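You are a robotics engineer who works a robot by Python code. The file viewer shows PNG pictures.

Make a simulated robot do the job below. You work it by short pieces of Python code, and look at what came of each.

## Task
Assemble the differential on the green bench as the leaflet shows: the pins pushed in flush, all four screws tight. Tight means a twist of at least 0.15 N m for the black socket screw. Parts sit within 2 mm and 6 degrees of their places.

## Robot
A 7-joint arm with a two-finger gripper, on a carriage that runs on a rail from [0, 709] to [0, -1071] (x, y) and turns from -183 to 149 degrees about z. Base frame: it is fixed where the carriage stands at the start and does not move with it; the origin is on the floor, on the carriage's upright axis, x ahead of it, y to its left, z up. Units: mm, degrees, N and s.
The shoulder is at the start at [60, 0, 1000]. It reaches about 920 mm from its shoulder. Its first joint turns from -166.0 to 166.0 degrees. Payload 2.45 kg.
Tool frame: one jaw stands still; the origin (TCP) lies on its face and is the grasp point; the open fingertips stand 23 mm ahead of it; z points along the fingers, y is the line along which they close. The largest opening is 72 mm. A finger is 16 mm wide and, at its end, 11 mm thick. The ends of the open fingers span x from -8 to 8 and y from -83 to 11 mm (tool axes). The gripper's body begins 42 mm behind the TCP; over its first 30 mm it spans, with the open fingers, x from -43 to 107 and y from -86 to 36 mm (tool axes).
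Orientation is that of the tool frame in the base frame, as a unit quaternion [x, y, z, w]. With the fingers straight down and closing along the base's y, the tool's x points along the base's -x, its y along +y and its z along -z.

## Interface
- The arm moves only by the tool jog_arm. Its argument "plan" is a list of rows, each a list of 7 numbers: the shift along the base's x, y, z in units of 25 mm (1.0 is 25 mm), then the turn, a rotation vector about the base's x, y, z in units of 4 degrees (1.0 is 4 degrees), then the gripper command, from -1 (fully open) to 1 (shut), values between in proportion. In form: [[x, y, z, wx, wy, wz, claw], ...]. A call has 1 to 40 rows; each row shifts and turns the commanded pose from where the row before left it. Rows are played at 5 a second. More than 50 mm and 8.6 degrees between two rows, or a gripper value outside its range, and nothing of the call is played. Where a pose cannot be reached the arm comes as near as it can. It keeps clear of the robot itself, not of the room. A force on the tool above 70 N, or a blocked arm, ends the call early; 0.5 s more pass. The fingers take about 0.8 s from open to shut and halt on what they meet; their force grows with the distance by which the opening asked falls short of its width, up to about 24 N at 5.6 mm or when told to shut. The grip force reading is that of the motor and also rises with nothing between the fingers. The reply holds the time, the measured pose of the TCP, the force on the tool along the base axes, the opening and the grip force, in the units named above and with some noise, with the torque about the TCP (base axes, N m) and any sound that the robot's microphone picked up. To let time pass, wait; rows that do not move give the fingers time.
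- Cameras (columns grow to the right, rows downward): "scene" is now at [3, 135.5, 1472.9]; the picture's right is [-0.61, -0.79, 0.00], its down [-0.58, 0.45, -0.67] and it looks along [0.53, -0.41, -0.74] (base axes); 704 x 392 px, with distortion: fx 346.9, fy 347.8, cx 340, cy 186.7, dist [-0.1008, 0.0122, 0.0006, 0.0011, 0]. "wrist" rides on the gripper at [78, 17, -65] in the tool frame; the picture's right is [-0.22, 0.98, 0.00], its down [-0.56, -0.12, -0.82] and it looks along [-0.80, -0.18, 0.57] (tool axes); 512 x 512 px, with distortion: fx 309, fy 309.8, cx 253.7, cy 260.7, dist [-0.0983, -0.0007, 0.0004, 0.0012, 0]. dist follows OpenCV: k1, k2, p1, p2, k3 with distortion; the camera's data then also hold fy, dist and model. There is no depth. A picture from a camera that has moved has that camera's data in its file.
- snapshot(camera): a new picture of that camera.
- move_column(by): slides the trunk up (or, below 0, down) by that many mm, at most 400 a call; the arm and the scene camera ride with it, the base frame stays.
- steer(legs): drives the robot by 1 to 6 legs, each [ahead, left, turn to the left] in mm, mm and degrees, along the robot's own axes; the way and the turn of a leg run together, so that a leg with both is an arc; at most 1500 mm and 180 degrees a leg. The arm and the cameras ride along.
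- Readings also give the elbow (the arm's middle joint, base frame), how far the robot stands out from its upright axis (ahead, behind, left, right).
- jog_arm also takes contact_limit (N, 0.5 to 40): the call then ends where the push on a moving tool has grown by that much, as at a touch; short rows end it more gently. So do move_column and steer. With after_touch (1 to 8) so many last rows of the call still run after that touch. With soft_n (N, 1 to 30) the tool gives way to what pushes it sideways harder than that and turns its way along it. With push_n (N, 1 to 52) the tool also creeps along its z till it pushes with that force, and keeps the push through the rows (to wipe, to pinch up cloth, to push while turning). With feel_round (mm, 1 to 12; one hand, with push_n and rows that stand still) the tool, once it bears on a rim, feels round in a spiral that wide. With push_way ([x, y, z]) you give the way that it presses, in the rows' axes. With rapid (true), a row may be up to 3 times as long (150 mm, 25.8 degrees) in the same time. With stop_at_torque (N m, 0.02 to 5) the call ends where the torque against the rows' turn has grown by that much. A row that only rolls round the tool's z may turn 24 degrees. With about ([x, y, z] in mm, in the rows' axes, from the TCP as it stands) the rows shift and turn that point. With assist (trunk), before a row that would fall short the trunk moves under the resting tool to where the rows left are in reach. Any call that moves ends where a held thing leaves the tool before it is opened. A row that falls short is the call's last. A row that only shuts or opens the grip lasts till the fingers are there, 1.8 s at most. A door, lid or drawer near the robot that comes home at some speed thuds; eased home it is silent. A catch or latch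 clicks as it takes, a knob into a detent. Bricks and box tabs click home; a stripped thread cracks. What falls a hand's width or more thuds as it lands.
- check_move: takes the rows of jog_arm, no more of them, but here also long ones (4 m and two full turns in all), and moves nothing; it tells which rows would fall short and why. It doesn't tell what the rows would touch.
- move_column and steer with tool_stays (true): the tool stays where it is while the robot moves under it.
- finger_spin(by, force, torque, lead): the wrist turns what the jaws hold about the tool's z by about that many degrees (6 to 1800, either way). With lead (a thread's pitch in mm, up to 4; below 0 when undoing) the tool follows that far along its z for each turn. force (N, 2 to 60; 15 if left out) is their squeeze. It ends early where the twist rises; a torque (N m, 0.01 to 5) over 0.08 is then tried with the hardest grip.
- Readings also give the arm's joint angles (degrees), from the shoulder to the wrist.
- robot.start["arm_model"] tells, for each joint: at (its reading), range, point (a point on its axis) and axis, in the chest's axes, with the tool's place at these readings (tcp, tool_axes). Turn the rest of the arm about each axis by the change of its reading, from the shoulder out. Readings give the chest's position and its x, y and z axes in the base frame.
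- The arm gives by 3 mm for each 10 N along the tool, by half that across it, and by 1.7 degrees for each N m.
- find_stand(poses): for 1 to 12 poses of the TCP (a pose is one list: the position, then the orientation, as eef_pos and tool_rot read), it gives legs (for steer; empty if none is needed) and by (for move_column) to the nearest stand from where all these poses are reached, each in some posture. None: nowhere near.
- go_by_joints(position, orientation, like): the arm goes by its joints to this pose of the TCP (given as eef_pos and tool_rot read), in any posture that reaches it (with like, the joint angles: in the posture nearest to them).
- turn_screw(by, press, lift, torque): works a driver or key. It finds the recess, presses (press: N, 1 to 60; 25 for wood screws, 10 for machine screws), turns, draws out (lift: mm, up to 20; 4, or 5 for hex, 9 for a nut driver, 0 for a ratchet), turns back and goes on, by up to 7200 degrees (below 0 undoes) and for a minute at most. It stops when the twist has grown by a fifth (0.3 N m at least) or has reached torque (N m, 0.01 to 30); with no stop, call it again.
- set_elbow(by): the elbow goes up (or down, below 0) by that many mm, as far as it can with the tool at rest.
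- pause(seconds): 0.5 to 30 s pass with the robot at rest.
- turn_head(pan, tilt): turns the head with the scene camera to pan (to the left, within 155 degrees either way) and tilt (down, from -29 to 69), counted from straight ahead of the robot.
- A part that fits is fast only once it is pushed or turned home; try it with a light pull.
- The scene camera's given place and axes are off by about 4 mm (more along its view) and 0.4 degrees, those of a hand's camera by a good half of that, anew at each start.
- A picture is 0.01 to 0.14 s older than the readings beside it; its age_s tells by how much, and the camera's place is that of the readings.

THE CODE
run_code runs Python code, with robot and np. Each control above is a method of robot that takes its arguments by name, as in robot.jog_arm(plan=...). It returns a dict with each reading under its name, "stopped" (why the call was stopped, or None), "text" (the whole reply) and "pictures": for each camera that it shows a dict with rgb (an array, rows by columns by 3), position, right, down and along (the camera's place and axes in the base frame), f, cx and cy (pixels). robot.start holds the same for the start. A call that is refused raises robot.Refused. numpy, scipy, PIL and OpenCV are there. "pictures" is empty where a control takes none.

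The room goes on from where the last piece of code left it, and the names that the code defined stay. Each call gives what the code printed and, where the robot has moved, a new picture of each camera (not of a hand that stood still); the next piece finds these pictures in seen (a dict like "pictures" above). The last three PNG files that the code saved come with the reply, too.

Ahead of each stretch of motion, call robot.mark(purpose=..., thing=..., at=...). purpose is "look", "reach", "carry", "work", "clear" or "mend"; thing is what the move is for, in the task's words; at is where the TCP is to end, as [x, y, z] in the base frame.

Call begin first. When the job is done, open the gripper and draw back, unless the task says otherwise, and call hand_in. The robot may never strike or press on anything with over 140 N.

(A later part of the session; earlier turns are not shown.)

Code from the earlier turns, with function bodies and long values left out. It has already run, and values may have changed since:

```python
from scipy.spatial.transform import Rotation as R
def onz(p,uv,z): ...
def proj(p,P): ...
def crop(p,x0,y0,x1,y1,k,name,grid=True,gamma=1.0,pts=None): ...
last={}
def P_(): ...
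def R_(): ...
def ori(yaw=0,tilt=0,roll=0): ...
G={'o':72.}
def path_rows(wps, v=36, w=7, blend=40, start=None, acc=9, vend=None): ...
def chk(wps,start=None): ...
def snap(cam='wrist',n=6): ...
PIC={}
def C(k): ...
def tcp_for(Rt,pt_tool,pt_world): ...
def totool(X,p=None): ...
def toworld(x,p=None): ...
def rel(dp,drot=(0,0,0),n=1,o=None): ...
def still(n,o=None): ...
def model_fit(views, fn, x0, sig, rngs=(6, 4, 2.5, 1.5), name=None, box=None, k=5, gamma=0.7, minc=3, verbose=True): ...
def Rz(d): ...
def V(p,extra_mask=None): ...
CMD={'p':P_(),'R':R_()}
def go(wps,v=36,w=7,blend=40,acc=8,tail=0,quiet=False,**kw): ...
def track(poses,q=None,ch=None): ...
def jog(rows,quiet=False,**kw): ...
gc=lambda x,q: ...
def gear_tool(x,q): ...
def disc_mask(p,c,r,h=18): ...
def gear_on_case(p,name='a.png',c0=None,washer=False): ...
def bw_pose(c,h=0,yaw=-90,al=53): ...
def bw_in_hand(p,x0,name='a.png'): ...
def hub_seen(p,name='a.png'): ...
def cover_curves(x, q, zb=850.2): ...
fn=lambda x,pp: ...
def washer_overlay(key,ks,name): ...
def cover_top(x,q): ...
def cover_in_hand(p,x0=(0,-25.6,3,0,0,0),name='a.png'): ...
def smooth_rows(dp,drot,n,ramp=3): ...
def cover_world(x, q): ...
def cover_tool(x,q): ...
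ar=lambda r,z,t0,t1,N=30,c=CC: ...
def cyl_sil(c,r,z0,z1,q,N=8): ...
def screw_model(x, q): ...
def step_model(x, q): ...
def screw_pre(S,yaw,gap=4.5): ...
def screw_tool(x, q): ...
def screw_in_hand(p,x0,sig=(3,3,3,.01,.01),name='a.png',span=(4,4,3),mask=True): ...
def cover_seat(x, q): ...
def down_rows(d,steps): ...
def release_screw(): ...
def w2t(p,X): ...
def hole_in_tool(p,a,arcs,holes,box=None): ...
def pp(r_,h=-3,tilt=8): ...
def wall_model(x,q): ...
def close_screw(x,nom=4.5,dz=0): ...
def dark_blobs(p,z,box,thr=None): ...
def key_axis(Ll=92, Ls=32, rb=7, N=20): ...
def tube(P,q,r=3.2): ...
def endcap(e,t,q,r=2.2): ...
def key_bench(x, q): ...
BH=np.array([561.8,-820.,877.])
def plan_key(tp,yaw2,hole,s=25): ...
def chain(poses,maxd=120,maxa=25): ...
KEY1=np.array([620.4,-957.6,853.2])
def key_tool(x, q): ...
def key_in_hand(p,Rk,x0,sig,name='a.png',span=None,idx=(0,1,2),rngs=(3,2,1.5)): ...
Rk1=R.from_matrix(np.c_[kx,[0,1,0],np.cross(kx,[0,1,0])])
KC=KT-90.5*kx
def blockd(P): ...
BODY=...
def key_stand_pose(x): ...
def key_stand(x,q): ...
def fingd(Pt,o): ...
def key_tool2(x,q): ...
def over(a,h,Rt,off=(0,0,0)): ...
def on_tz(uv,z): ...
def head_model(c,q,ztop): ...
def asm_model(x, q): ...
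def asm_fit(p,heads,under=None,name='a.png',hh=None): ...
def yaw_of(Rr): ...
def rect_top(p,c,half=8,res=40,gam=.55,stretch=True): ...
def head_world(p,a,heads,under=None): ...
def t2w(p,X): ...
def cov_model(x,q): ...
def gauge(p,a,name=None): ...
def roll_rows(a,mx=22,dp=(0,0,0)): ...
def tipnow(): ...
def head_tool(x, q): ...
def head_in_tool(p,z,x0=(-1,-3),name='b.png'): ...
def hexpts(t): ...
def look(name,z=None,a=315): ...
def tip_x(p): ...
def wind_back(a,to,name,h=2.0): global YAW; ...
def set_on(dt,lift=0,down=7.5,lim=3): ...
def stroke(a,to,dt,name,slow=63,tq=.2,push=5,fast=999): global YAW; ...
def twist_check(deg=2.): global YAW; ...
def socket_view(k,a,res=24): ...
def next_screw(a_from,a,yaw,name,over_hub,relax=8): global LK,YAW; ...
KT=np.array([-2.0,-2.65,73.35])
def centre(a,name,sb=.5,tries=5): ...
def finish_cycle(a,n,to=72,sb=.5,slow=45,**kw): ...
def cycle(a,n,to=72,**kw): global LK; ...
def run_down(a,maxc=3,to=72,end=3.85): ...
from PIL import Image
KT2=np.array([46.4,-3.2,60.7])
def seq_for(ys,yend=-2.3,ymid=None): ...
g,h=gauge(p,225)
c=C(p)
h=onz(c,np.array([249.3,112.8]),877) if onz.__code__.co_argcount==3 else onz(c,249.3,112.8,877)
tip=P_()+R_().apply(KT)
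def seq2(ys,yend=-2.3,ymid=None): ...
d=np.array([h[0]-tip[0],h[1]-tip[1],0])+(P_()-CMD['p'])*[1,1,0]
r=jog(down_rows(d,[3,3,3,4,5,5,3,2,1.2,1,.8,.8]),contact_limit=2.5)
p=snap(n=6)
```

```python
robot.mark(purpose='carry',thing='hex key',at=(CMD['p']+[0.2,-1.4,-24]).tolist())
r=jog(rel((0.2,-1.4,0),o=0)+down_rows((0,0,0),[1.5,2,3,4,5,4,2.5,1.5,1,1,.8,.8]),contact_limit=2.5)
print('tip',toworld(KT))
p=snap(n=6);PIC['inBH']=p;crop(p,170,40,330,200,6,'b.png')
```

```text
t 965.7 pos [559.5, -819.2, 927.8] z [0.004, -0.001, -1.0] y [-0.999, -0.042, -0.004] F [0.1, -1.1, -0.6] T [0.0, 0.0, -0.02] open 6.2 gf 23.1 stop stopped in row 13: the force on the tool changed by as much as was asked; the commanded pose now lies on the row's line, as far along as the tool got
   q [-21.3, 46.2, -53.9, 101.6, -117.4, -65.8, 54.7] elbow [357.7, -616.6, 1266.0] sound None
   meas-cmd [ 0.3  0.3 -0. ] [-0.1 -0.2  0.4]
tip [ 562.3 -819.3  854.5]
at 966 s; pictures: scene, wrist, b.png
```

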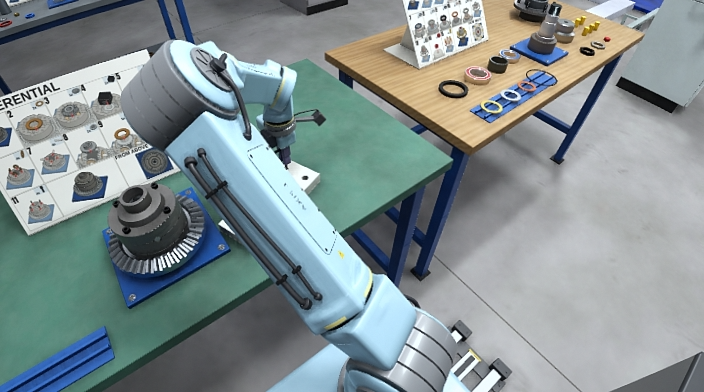

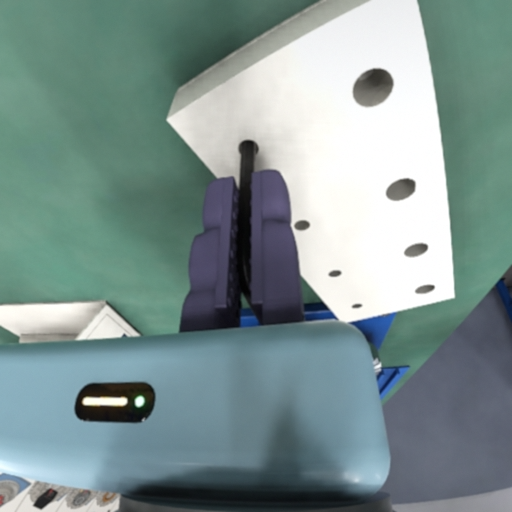

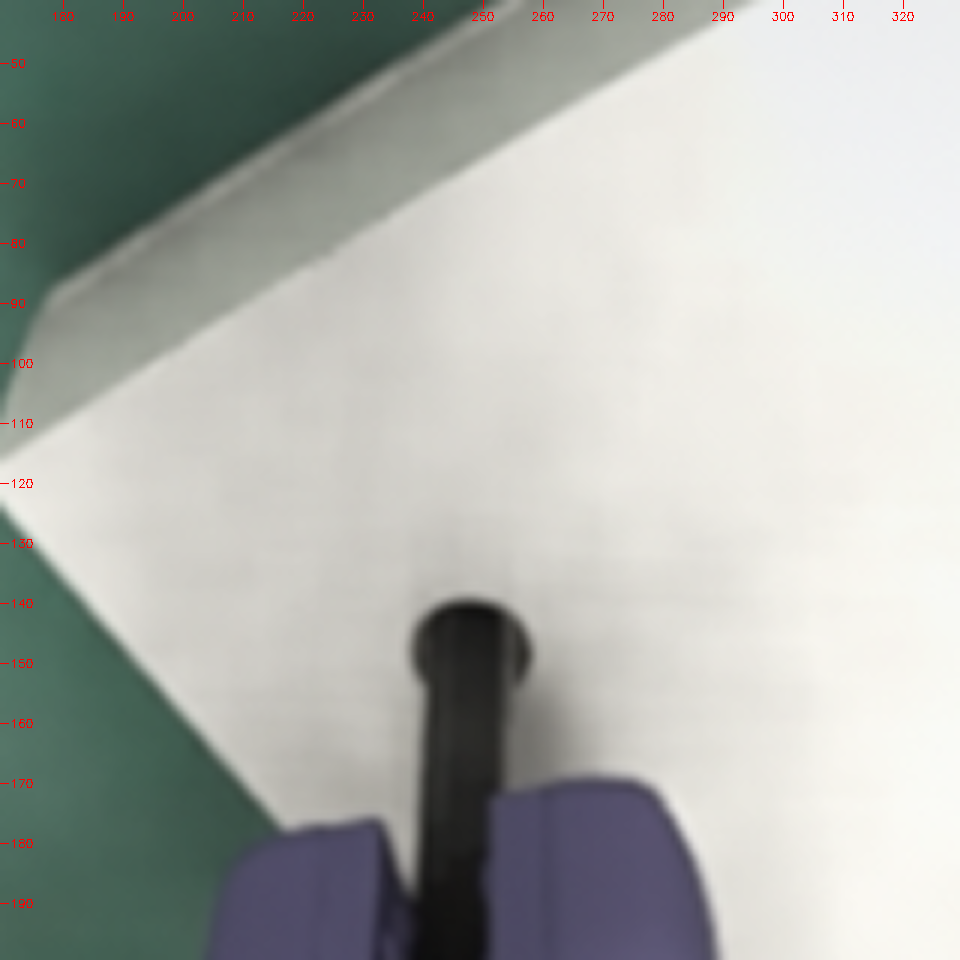

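```python
KS3=np.array([562.2,-818.9,5,0,92,22.6,0,0,0])
cor_,Rk_=key_stand_pose(KS3);KP3=Rk_.apply(key_axis(90.5,31.9,7,22))+cor_
print(np.round(KP3[[0,6,-1]],1))
Y2=2;R2=ori(Y2,52);z2=R2.apply([0,0,1]);y2=R2.apply([0,1,0])
pg=tcp_for(R2,KT2,[562.2,-819.2,854.5])+[2,0,0]
pre=pg-z2*34+y2*13
p0=CMD['p'].copy();Rv=CMD['R'];yv=Rv.apply([0,1,0])
Rm=R.from_rotvec((R2*Rv.inv()).as_rotvec()*.55)*Rv
wps=[(p0+yv*8+[0,-2,46],Rv,28),(np.array([522,-818,986.]),Rm,28),(pre,R2,28,20)]
st=(p0+yv*7,Rv)
G_o=G['o'];G['o']=28
rows,_=path_rows(wps,v=30,w=7,blend=25,start=st,acc=8);G['o']=G_o
p_,r_=st;mn=[]
for w_ in rows:
    p_=p_+np.array(w_[:3])*25;r_=R.from_rotvec(np.radians(np.array(w_[3:6])*4))*r_
    Pt=r_.inv().apply(KP3-p_);B_=p_+r_.apply(BODY)
    bd=np.sqrt(np.maximum(np.maximum(-43-Pt[:,0],Pt[:,0]-107),0)**2+np.maximum(np.maximum(-86-Pt[:,1],Pt[:,1]-36),0)**2+np.maximum(Pt[:,2]+42,0)**2).min()
    print(np.round(p_),'finger',round(fingd(Pt,28),1),'body-key',round(bd,1),'body-block',round(blockd(B_).min(),1),'body-bench',round(B_[:,2].min()-850.2,1))
print(robot.check_move(plan=rel(yv*7,o=28)+rows)['text'])
```

```text
[[ 560.9 -781.2  941.9]
 [ 561.8 -806.   944. ]
 [ 562.3 -820.9  854.5]]
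[ 552. -820.  936.] finger 6.8 body-key 34.1 body-block 101.1 body-bench 127.9
[ 552. -821.  952.] finger 7.2 body-key 49.8 body-block 116.9 body-bench 143.7
[ 550. -822.  973.] finger 10.5 body-key 71.4 body-block 136.4 body-bench 162.0
[ 546. -821.  976.] finger 13.3 body-key 75.7 body-block 134.4 body-bench 157.9
[ 543. -821.  977.] finger 15.6 body-key 78.6 body-block 129.8 body-bench 151.8
[ 539. -820.  979.] finger 18.1 body-key 81.7 body-block 126.1 body-bench 145.5
[ 536. -820.  980.] finger 20.8 body-key 84.9 body-block 123.1 body-bench 139.0
[ 532. -819.  982.] finger 23.5 body-key 88.3 body-block 119.2 body-bench 132.4
[ 529. -819.  983.] finger 26.5 body-key 91.9 body-block 115.9 body-bench 125.9
[ 525. -818.  985.] finger 29.5 body-key 95.6 body-block 113.8 body-bench 119.6
[ 523. -818.  985.] finger 30.7 body-key 97.2 body-block 109.9 body-bench 113.2
[ 522. -817.  982.] finger 29.7 body-key 96.4 body-block 105.3 body-bench 106.2
[ 521. -815.  979.] finger 27.5 body-key 94.1 body-block 99.5 body-bench 98.0
[ 521. -814.  975.] finger 25.2 body-key 91.9 body-block 93.2 body-bench 89.9
[ 520. -813.  972.] finger 23.2 body-key 89.7 body-block 86.3 body-bench 82.1
[ 520. -811.  968.] finger 21.4 body-key 87.8 body-block 79.3 body-bench 74.5
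[ 519. -810.  964.] finger 19.9 body-key 85.9 body-block 72.2 body-bench 67.3
[ 519. -809.  961.] finger 18.7 body-key 84.3 body-block 64.7 body-bench 60.3
[ 519. -807.  957.] finger 17.9 body-key 82.8 body-block 57.0 body-bench 53.8
[ 518. -806.  954.] finger 17.6 body-key 81.4 body-block 49.1 body-bench 47.5
[ 518. -805.  951.] finger 17.6 body-key 80.5 body-block 42.9 body-bench 42.9
[ 518. -805.  949.] finger 17.7 body-key 80.0 body-block 39.7 body-bench 40.7
every row is in reach
at 966 s; pictures: scene, wrist
```

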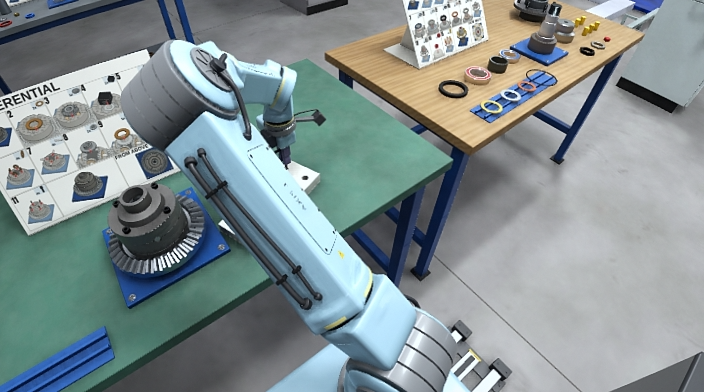

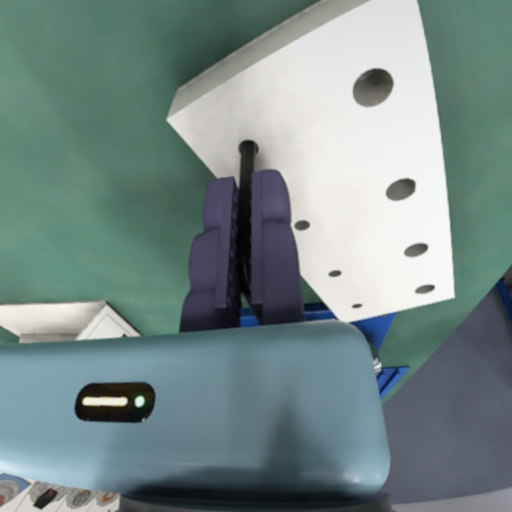

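```python
robot.mark(purpose='clear',thing='hex key',at=(p0+yv*8+[0,-2,46]).tolist())
r=jog(rel(yv*1,o=14)+rel(yv*3,o=24)+rel(yv*3,o=28),quiet=False)
if not r['stopped'] and last['opening']>20:
    robot.mark(purpose='reach',thing='hex key',at=pre.tolist())
    r=jog(rows+still(1,o=28))
    p=snap(n=6);PIC['preK']=p;ps=snap('scene',n=6);PIC['preKs']=ps
    Image.fromarray(p['rgb']).resize((1024,1024),Image.LANCZOS).save('a.png')
    crop(ps,240,110,360,220,8,'b.png')
```

```text
t 966.9 pos [551.6, -819.3, 927.2] z [0.004, 0.002, -1.0] y [-0.999, -0.042, -0.004] F [-0.7, -0.1, -0.2] T [-0.04, 0.0, 0.01] open 28.2 gf 0.1 stop None
   q [-21.8, 45.7, -54.2, 103.2, -117.5, -64.8, 53.6] elbow [355.7, -616.2, 1269.6] sound None
   meas-cmd [-0.6  0.5 -0.6] [ 0.1 -0.2  0.4]
t 971.9 pos [517.8, -805.2, 950.1] z [0.786, 0.023, -0.618] y [-0.033, 0.999, -0.005] F [0.1, -0.6, 0.1] T [0.02, 0.01, -0.01] open 28.2 gf 0.1 stop None
   q [-17.1, 30.8, -44.6, 138.3, -30.1, -56.6, 51.1] elbow [286.8, -659.4, 1337.7] sound None
   meas-cmd [ 0.2 -0.6  0.7] [-0.3  0.1 -0.1]
at 972 s; pictures: scene, wrist, a.png, b.png
```

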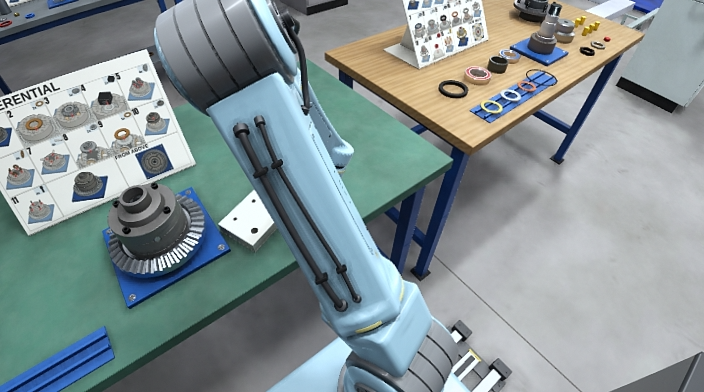

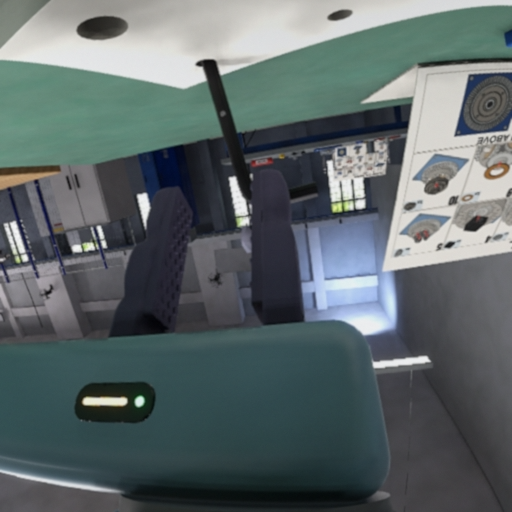

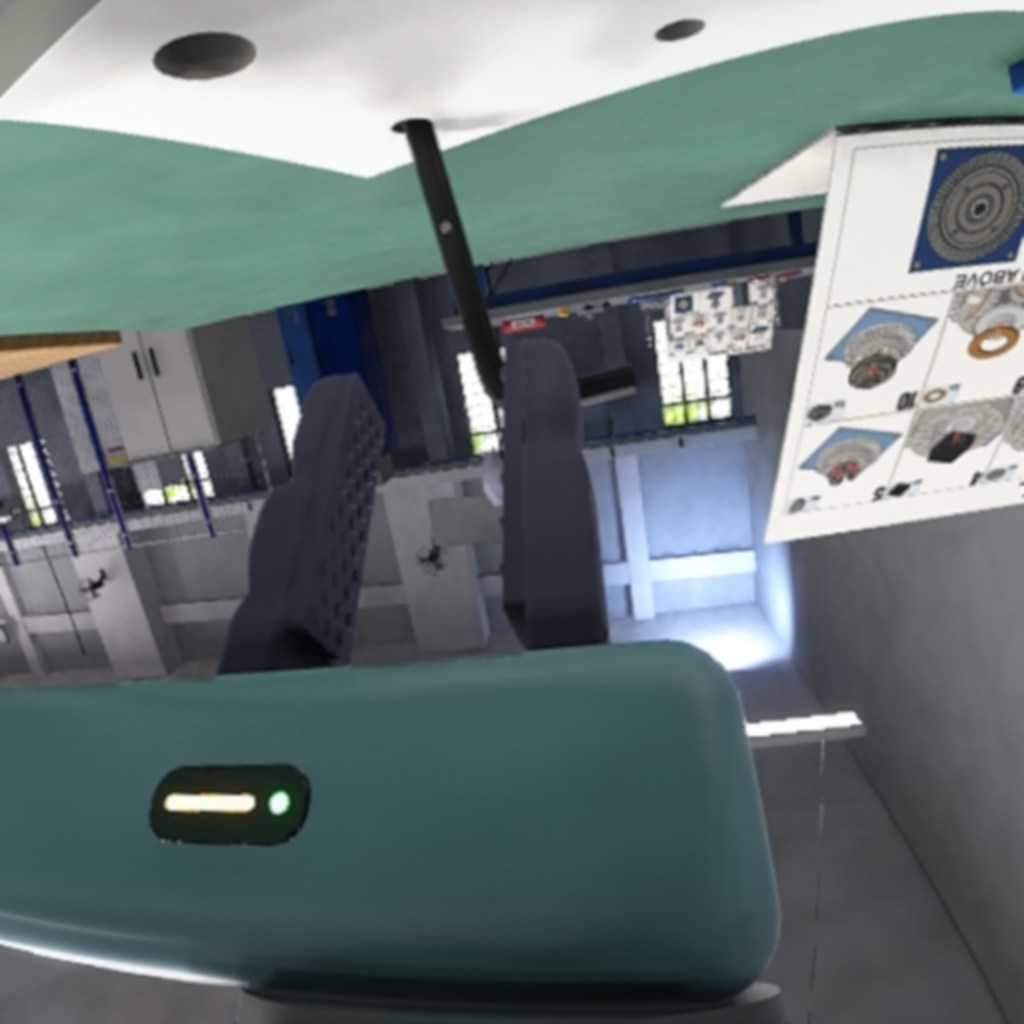

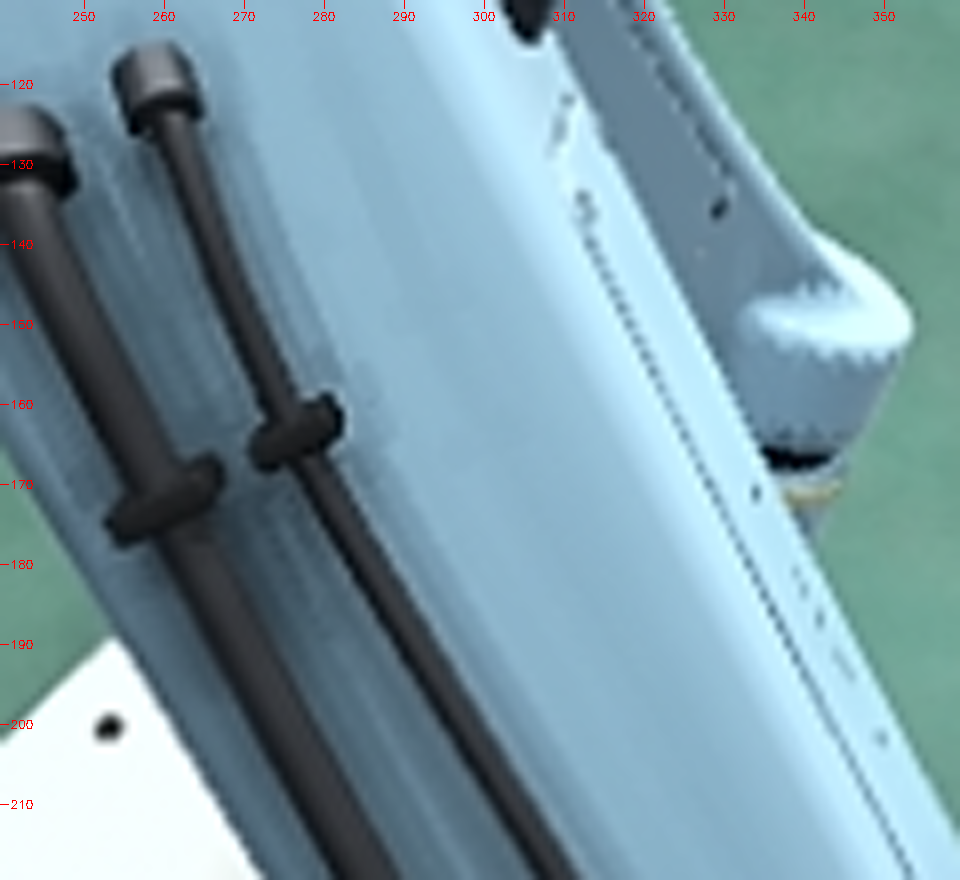

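```python
p=PIC['preK'];q=V(p)
cv_=key_stand(KS3,q)
pts_=np.vstack([proj(q,c_) if not isinstance(c_,tuple) else proj(q,c_[0]) for c_ in cv_])
crop(p,180,45,340,225,6,'a.png',gamma=.6,pts=pts_)
```

```text
at 972 s; pictures: a.png
```

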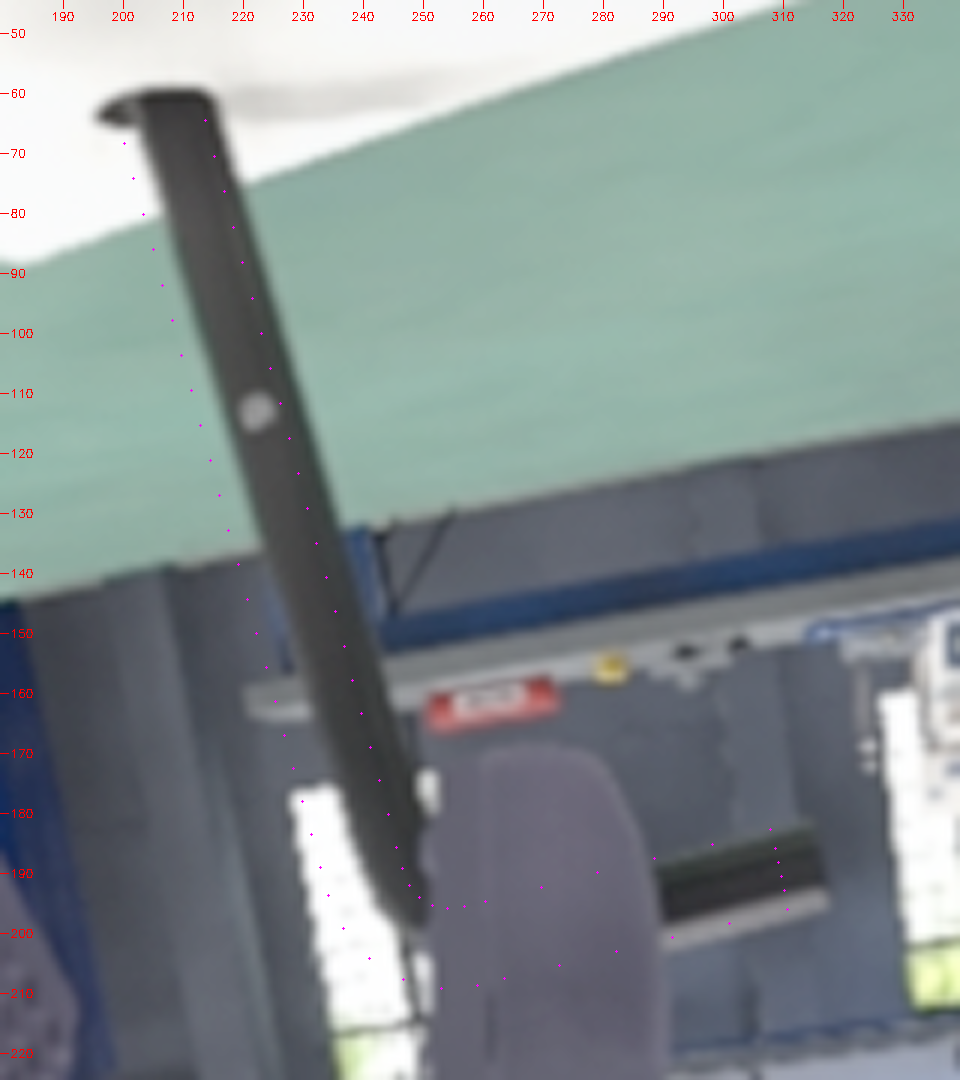

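```python
x0=KS3.copy();x0[1]+=1.2;x0[2]=7
x=model_fit([q],key_stand,x0,[.4,1.5,3,2,6,.7,1e-3,1e-3,1e-3],rngs=(3,2,1.5),name='a.png',k=6,gamma=.6)
KS3=x.copy();cor_,Rk_=key_stand_pose(x);KP3=Rk_.apply(key_axis(90.5,31.9,7,22))+cor_
print('corner',np.round(cor_,1),'tip',np.round(KP3[-1],1),'short dir',np.round(Rk_.apply([0,1,0]),3))
print('hole y by picture',onz(C(p),np.array([205.4,62.2]),878))
print(np.round(R_().inv().apply(KP3[[0,6,11,15,20,-1]]-P_()),1))
print('KR grip earlier: key axis in tool', KC, KT2)
```

```text
fit [562.27, -817.87, 6.87, 0.73, 91.45, 22.66, 0.0, 0.0, 0.0] sd [0.39, 0.13, 0.2, 0.95, 5.34, 0.37, 0.0, 0.0, 0.0] med px 0.24 n 50
corner [ 562.9 -809.7  944.3] tip [ 562.  -820.6  854.5] short dir [-0.   1.  -0.1]
hole y by picture [ 562.2 -819.   878. ]
[[-20.5  25.7  41.4]
 [-22.6   1.   39.5]
 [-17.7  -6.8  43.1]
 [ -6.9  -8.4  51.4]
 [  8.4 -10.6  63.1]
 [ 48.2 -16.4  93.5]]
KR grip earlier: key axis in tool [-24.9  -3.    5. ] [46.4 -3.2 60.7]
at 972 s; pictures: a.png
```

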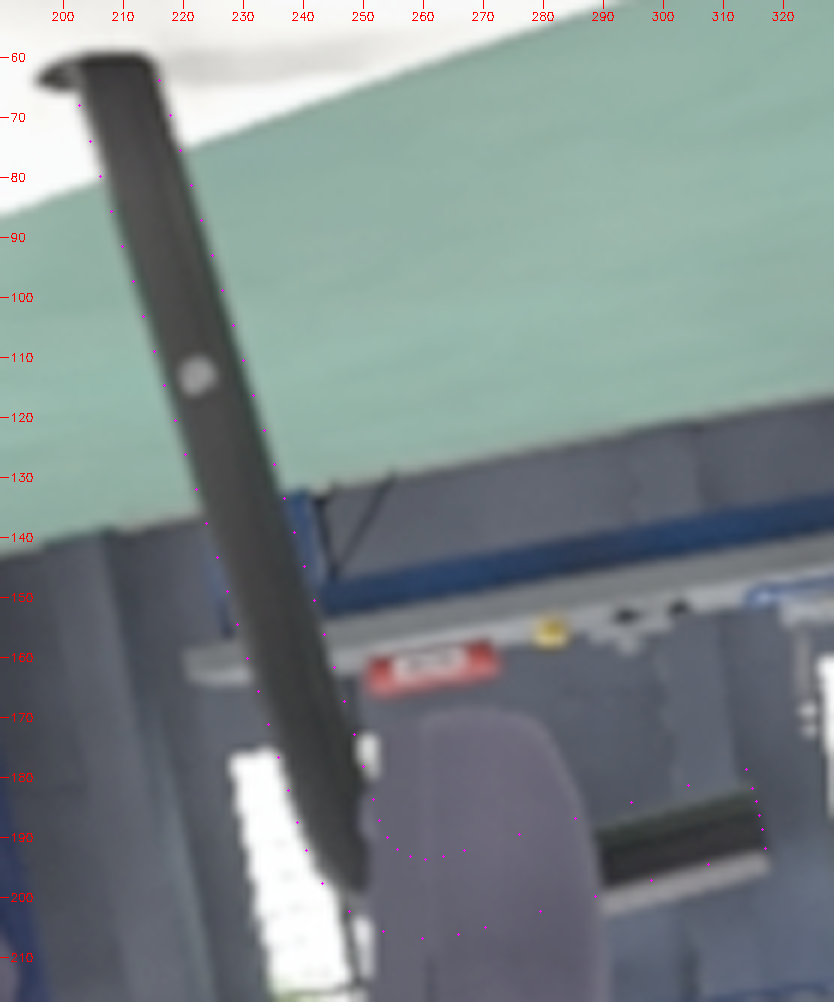

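```python
pg=tcp_for(R2,KT2,[562.3,-819.1,854.5])+[2,0,0]
robot.mark(purpose='reach',thing='hex key',at=pg.tolist())
wps=[(pg+y2*11.5,R2,26,12),(pg,R2,13,5)]
rows,_=path_rows(wps,v=12,w=7,blend=3,start=(CMD['p'],CMD['R']),acc=6)
print(len(rows),pg)
r=jog(rows,contact_limit=4)
if not r['stopped']:
    r=jog(still(1,o=0)+still(1,o=0))
p=snap(n=6);PIC['gripK']=p
Image.fromarray((255*(p['rgb']/255.)**.7).astype(np.uint8)).resize((1024,1024),Image.LANCZOS).save('a.png')
```

```text
7 [ 544.9 -816.6  928.4]
t 974.3 pos [544.8, -814.9, 928.8] z [0.787, 0.035, -0.616] y [-0.04, 0.999, 0.005] F [-1.2, -0.2, -0.2] T [0.03, 0.01, -0.01] open 13.4 gf 0.1 stop None
   q [-13.3, 36.0, -41.3, 133.5, -28.7, -58.7, 52.9] elbow [319.2, -663.0, 1313.1] sound None
   meas-cmd [-0.1  1.7  0.4] [0.3 0.1 0.3]
t 975.3 pos [544.8, -815.0, 928.8] z [0.787, 0.033, -0.616] y [-0.039, 0.999, 0.003] F [-0.4, -0.2, 0.7] T [0.0, 0.03, -0.02] open 7.7 gf 23.5 stop None
   q [-13.3, 36.0, -41.3, 133.5, -28.7, -58.6, 52.9] elbow [319.2, -663.0, 1313.1] sound None
   meas-cmd [-0.1  1.6  0.4] [0.2 0.1 0.3]
at 975 s; pictures: scene, wrist, a.png
```

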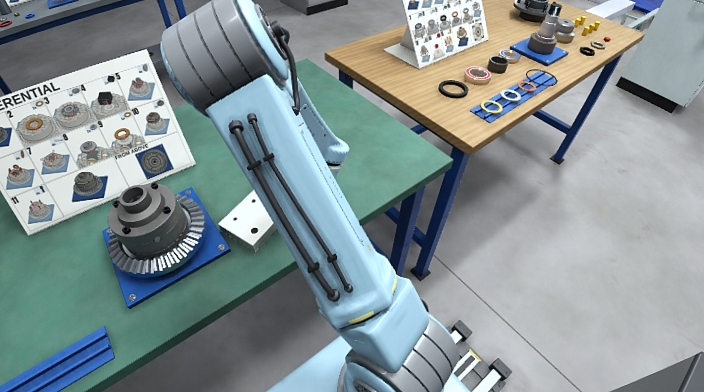

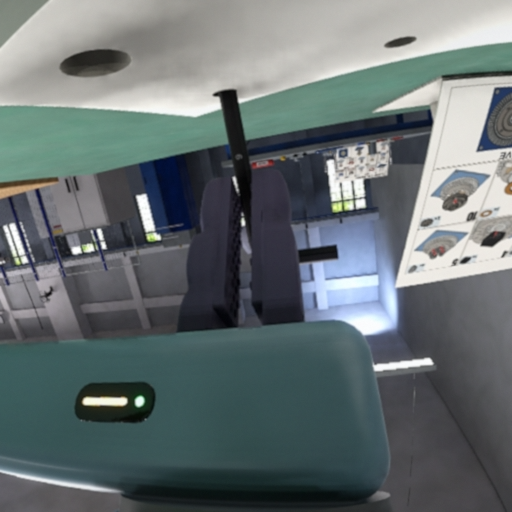

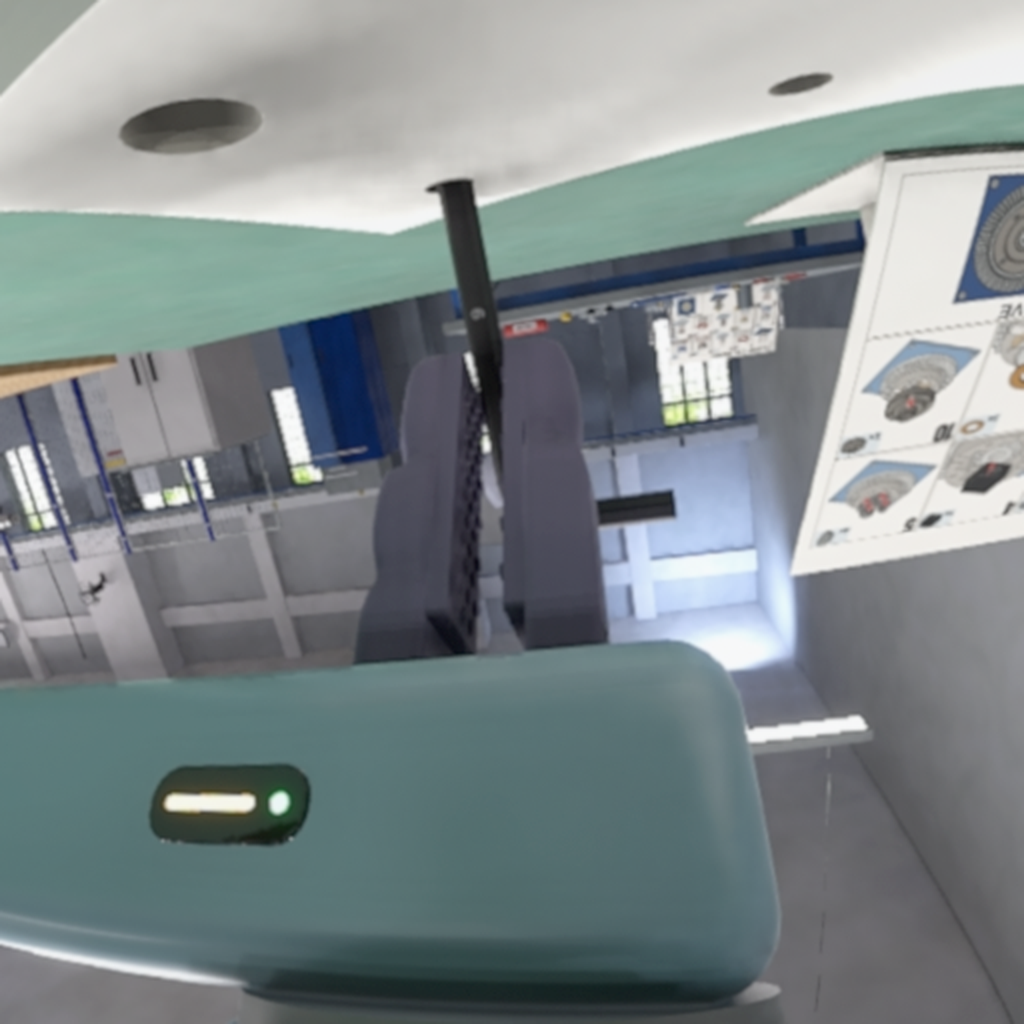

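```python
Rk1n=R.from_matrix(np.c_[R2.inv().apply([0,0,-1]),[0,1,0],np.cross(R2.inv().apply([0,0,-1]),[0,1,0])])
print(np.round(Rk1n.as_matrix(),2),np.round(Rk1.as_matrix(),2))
c0_=totool(np.array([562.6,-818.5,944.9]));print('expected corner',c0_)
xk_,Rfk=key_in_hand(PIC['gripK'],Rk1n,[c0_[0],-3.4,c0_[2]],[1.5,1,1.5,6,2,2],name='a.png',rngs=(4,3,2,1.5))
print('short arm dir tool',np.round(Rfk.apply([0,1,0]),3),' world',np.round(R_().apply(Rfk.apply([0,1,0])),3),'long',np.round(R_().apply(Rfk.apply([1,0,0])),3))
print('tip world',toworld(xk_[:3]+Rfk.apply([90.5,0,0])))
```

```text
[[ 0.8 -0.  -0.6]
 [ 0.   1.  -0. ]
 [ 0.6  0.   0.8]] [[ 0.8  0.  -0.6]
 [-0.   1.   0. ]
 [ 0.6  0.   0.8]]
expected corner [-23.6  -4.1   4. ]
fit [-24.87, -2.84, 4.81, 0.71, -0.4, -0.68] sd [0.67, 0.11, 0.48, 2.17, 1.61, 1.71] med px 0.15 n 40
corner [-24.9  -2.8   4.8] dir [ 0.8 -0.   0.6] tip [46.  -4.4 61. ]
short arm dir tool [0. 1. 0.]  world [-0.  1. -0.] long [ 0. -0. -1.]
tip world [ 564.6 -818.4  854.9]
at 975 s; pictures: a.png
```

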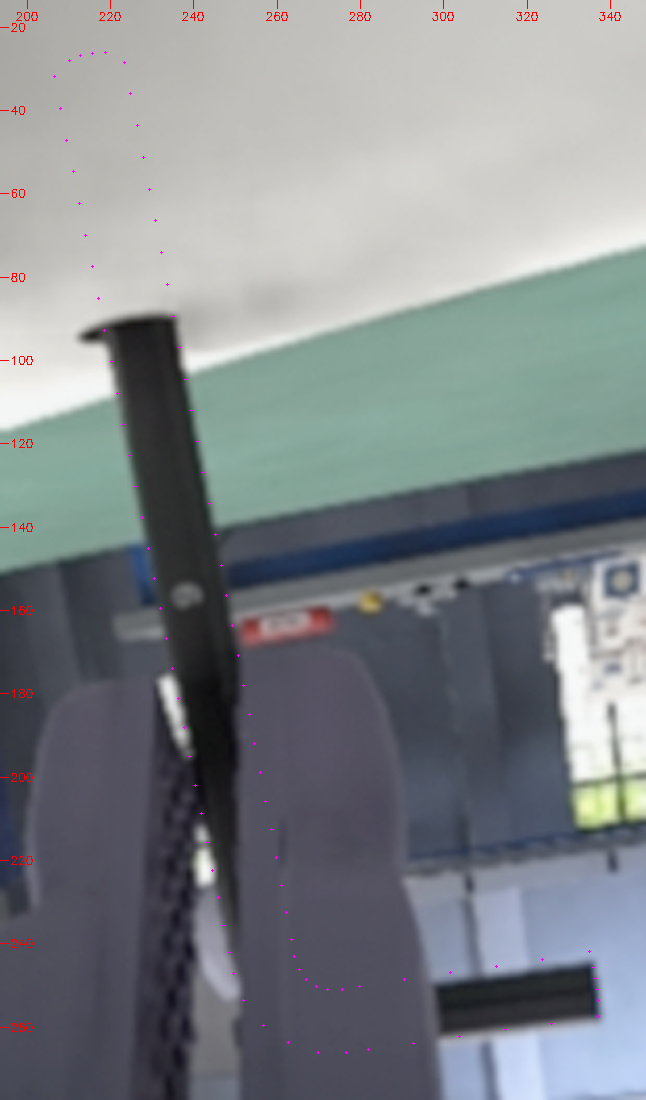

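```python
KT2=xk_[:3]+Rfk.apply([90.5,0,0]);KPt=Rfk.apply(key_axis(90.5,31.9,7,30))+xk_[:3]
R1=ori(-2.3,-38)
KC2=xk_[:3].copy()
pL=tcp_for(R1,KC2,KEY1);print('lay TCP',pL,'tip',pL+R1.apply(KT2),'short end',pL+R1.apply(KPt[0]))
t0_=CMD['p']+CMD['R'].apply(KT2)
def mk(ym=-6,hover=10):
    S=[(t0_+[0,-.6,36],52,2,7),(np.array([561,-830,905.]),47,0,20),(np.array([552,-872,916.]),20,ym,30),(np.array([536,-934,903.]),-20,(ym-2.3)/2,30)]
    wps=[(tcp_for(ori(yw,tl),KT2,t_),ori(yw,tl),0,v_) for t_,tl,yw,v_ in S]+[(pL+[0,0,hover],R1,0,14)]
    return wps
for ym in (-2,-6,-12):
    rows,_=path_rows(mk(ym),v=30,w=6,blend=18,start=(CMD['p'],CMD['R']),acc=6)
    print(ym,len(rows),robot.check_move(plan=rows)['text'] if len(rows)<=40 else 'long')
rows,_=path_rows(mk(-6),v=30,w=6,blend=18,start=(CMD['p'],CMD['R']),acc=6)
p_,r_=CMD['p'],CMD['R']
for w_ in rows:
    p_=p_+np.array(w_[:3])*25;r_=R.from_rotvec(np.radians(np.array(w_[3:6])*4))*r_
    K_=p_+r_.apply(KPt);B_=p_+r_.apply(BODY)
    print(np.round(p_),'tip',np.round(K_[-1],1),'key-block',round(blockd(K_).min(),1),'body-block',round(blockd(B_).min(),1),'body-bench',round(B_[:,2].min()-850.2,1))
```

```text
lay TCP [ 603.9 -954.1  872.3] tip [ 529.9 -955.5  852.6] short end [ 621.1 -925.7  853.1]
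-2 27 every row is in reach
-6 27 every row is in reach
-12 27 every row is in reach
[ 545. -817.  934.] tip [ 564.8 -820.4  860.4] key-block 0.0 body-block 15.7 body-bench 25.6
[ 545. -817.  941.] tip [ 564.8 -820.5  867.3] key-block 0.0 body-block 16.7 body-bench 32.4
[ 545. -817.  948.] tip [ 564.8 -820.6  874.1] key-block 0.0 body-block 20.1 body-bench 39.3
[ 545. -817.  955.] tip [ 564.8 -820.7  881. ] key-block 4.0 body-block 25.1 body-bench 46.2
[ 545. -818.  962.] tip [ 564.5 -821.5  887.6] key-block 10.6 body-block 31.3 body-bench 53.7
[ 546. -820.  970.] tip [ 563.5 -824.2  895.5] key-block 18.5 body-block 41.2 body-bench 64.4
[ 548. -825.  978.] tip [ 561.5 -829.1  902.6] key-block 25.6 body-block 53.6 body-bench 77.2
[ 551. -831.  981.] tip [ 559.8 -835.7  905.5] key-block 28.5 body-block 64.2 body-bench 88.1
[ 556. -840.  983.] tip [ 558.  -843.9  906.7] key-block 29.7 body-block 75.2 body-bench 99.5
[ 562. -849.  985.] tip [ 556.  -852.9  908.8] key-block 31.8 body-block 87.7 body-bench 112.5
[ 568. -859.  987.] tip [ 554.1 -861.7  911.6] key-block 34.9 body-block 100.3 body-bench 125.8
[ 574. -868.  988.] tip [ 552.2 -870.4  914.6] key-block 39.5 body-block 112.5 body-bench 138.6
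[ 578. -878.  984.] tip [ 549.1 -879.3  912.8] key-block 40.6 body-block 119.6 body-bench 146.0
[ 582. -887.  977.] tip [ 545.7 -888.2  909.6] key-block 42.0 body-block 124.5 body-bench 151.0
[ 585. -897.  971.] tip [ 542.8 -897.2  907. ] key-block 45.3 body-block 129.2 body-bench 155.8
[ 589. -906.  964.] tip [ 540.3 -906.3  905.1] key-block 50.2 body-block 131.1 body-bench 154.0
[ 593. -915.  958.] tip [ 538.3 -915.5  903.9] key-block 56.3 body-block 127.9 body-bench 142.7
[ 596. -924.  952.] tip [ 536.9 -923.9  903.2] key-block 62.7 body-block 125.3 body-bench 132.1
[ 599. -931.  947.] tip [ 536.2 -930.5  902.7] key-block 67.9 body-block 123.6 body-bench 123.3
[ 600. -935.  940.] tip [ 535.3 -934.9  899.7] key-block 70.4 body-block 120.0 body-bench 113.9
[ 601. -938.  932.] tip [ 534.2 -938.3  894.6] key-block 71.7 body-block 114.7 body-bench 103.0
[ 602. -941.  923.] tip [ 533.1 -941.5  888.3] key-block 73.0 body-block 108.8 body-bench 90.9
[ 602. -944.  913.] tip [ 532.1 -944.8  882.2] key-block 75.0 body-block 103.6 body-bench 78.7
[ 603. -947.  904.] tip [ 531.2 -948.   876.1] key-block 77.6 body-block 99.3 body-bench 66.4
[ 603. -950.  894.] tip [ 530.5 -951.3  870.1] key-block 80.5 body-block 96.1 body-bench 54.2
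[ 604. -953.  886.] tip [ 530.1 -954.1  865.1] key-block 82.9 body-block 94.2 body-bench 44.0
[ 604. -954.  882.] tip [ 529.9 -955.5  862.6] key-block 84.2 body-block 93.6 body-bench 38.7
at 975 s; pictures: scene, wrist
```

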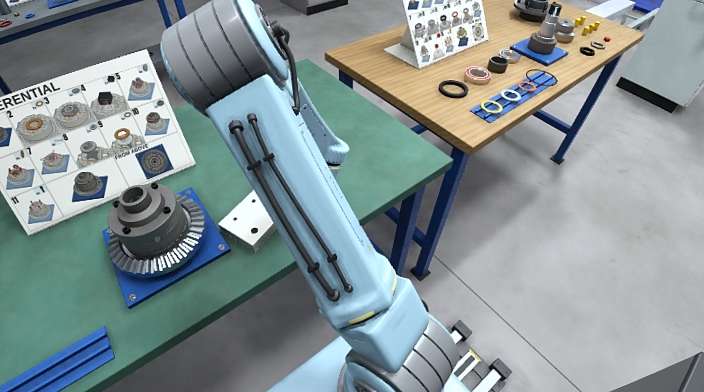

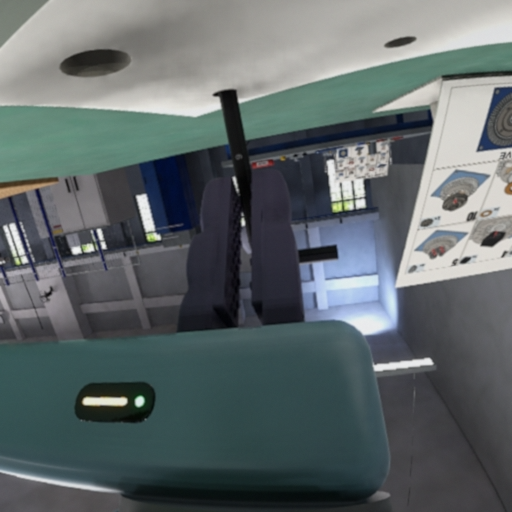

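```python
wps=mk(-6,hover=9);wps[0]=(wps[0][0]+[0,1.0,0],)+wps[0][1:]
rows,_=path_rows(wps,v=30,w=6,blend=18,start=(CMD['p'],CMD['R']),acc=6)
print(robot.check_move(plan=rows)['text'])
robot.mark(purpose='carry',thing='hex key',at=pL.tolist())
r=jog(rows+still(1,o=0))
p=snap(n=6);PIC['layK']=p;ps=snap('scene',n=6);PIC['layKs']=ps
Image.fromarray(p['rgb']).resize((1024,1024),Image.LANCZOS).save('b.png')
xk2,Rfk2=key_in_hand(p,Rfk,xk_[:3],[1.5,1,1.5,6,3,3],name='a.png',rngs=(4,3,2,1.5))
Kw=toworld(Rfk2.apply(key_axis(90.5,31.9,7,30))+xk2[:3]);print('short end',Kw[0],'corner',toworld(xk2[:3]),'tip',Kw[-1])
```

```text
every row is in reach
t 983.3 pos [604.0, -951.9, 880.8] z [-0.611, 0.021, -0.791] y [0.037, 0.999, -0.002] F [-0.7, 0.7, -0.8] T [0.04, 0.0, 0.0] open 7.7 gf 23.9 stop None
   q [24.8, 68.6, 10.1, 44.7, -67.1, 130.7, -61.6] elbow [417.2, -857.8, 1117.1] sound None
   meas-cmd [ 0.1  2.2 -0.5] [-0.1 -0.3  0.2]
fit [-24.61, -2.97, 4.02, -0.62, 1.8, 0.59] sd [0.53, 0.1, 0.47, 2.1, 0.84, 1.72] med px 0.08 n 64
corner [-24.6  -3.    4. ] dir [ 0.8 -0.   0.6] tip [48.  -3.2 58. ]
short end [ 622.  -923.7  862.5] corner [ 620.9 -955.5  862.6] tip [ 530.5 -952.4  864.3]
at 983 s; pictures: scene, wrist, b.png, a.png
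```

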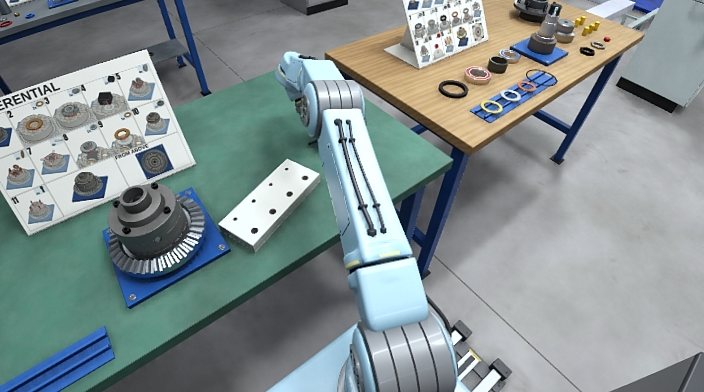

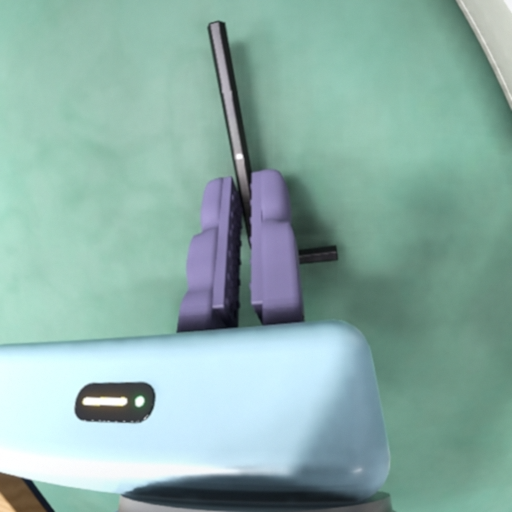

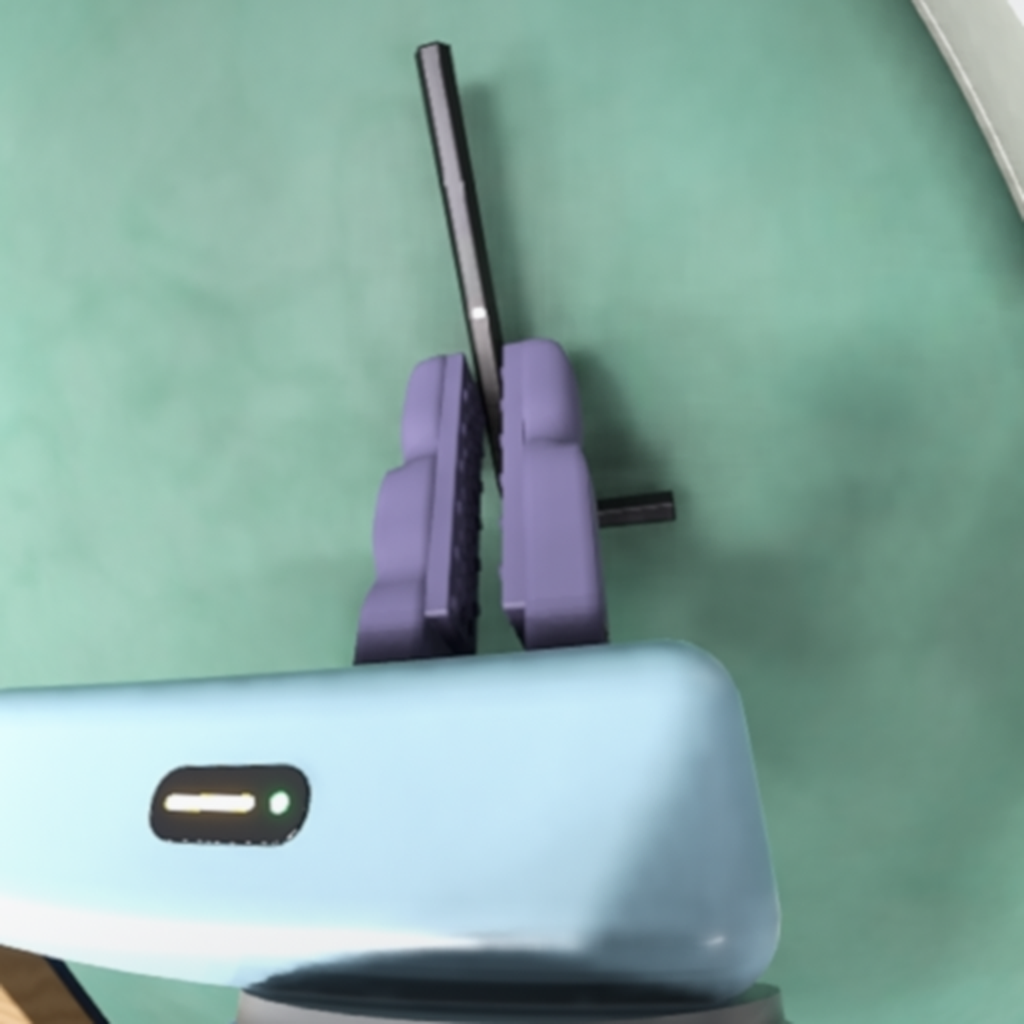

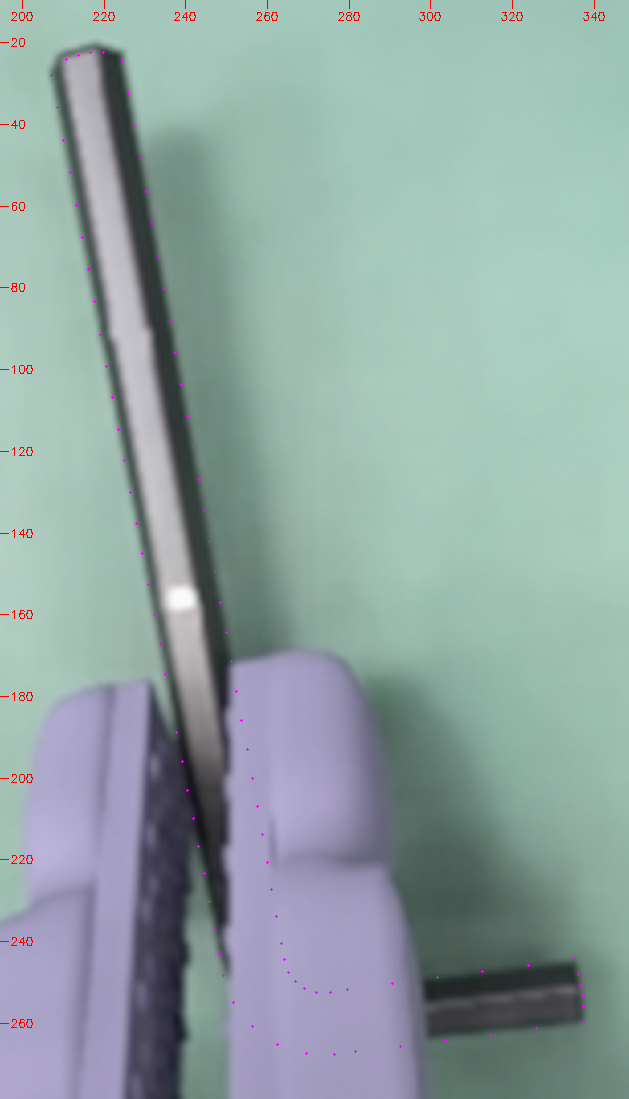

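```python
robot.mark(purpose='carry',thing='hex key',at=(CMD['p']+[0,-1,-10]).tolist())
r=jog(down_rows((0,-1,0),[3,2.5,2,1.2,1,.8,.8,.8,.8]),contact_limit=2.5)
p=snap(n=6);PIC['downK']=p
xk3,Rfk3=key_in_hand(p,Rfk2,xk2[:3],[1.5,1,1.5,6,3,3],name='a.png',rngs=(4,3,2,1.5))
Kw=toworld(Rfk3.apply(key_axis(90.5,31.9,7,30))+xk3[:3]);print('short end',Kw[0],'corner',toworld(xk3[:3]),'tip',Kw[-1])
```

```text
t 985.0 pos [605.6, -953.7, 873.7] z [-0.614, 0.027, -0.789] y [0.039, 0.999, 0.003] F [0.0, -0.4, 0.6] T [0.01, -0.05, -0.01] open 7.7 gf 23.2 stop stopped in row 6: the force on the tool changed by as much as was asked; the commanded pose now lies on the row's line, as far along as the tool got
   q [24.8, 69.8, 9.8, 43.6, -67.2, 131.1, -62.4] elbow [421.1, -860.9, 1107.3] sound None
   meas-cmd [1.7 1.4 0. ] [ 0.2 -0.1  0.1]
fit [-24.11, -3.01, 3.45, -0.99, -0.62, -0.41] sd [0.58, 0.11, 0.46, 2.01, 0.89, 1.63] med px 0.17 n 61
corner [-24.1  -3.    3.4] dir [0.8 0.  0.6] tip [48.  -2.8 58.2]
short end [ 623.7 -925.4  856.8] corner [ 622.4 -957.3  856.2] tip [ 532.  -953.5  857.3]
at 985 s; pictures: scene, wrist, a.png
```

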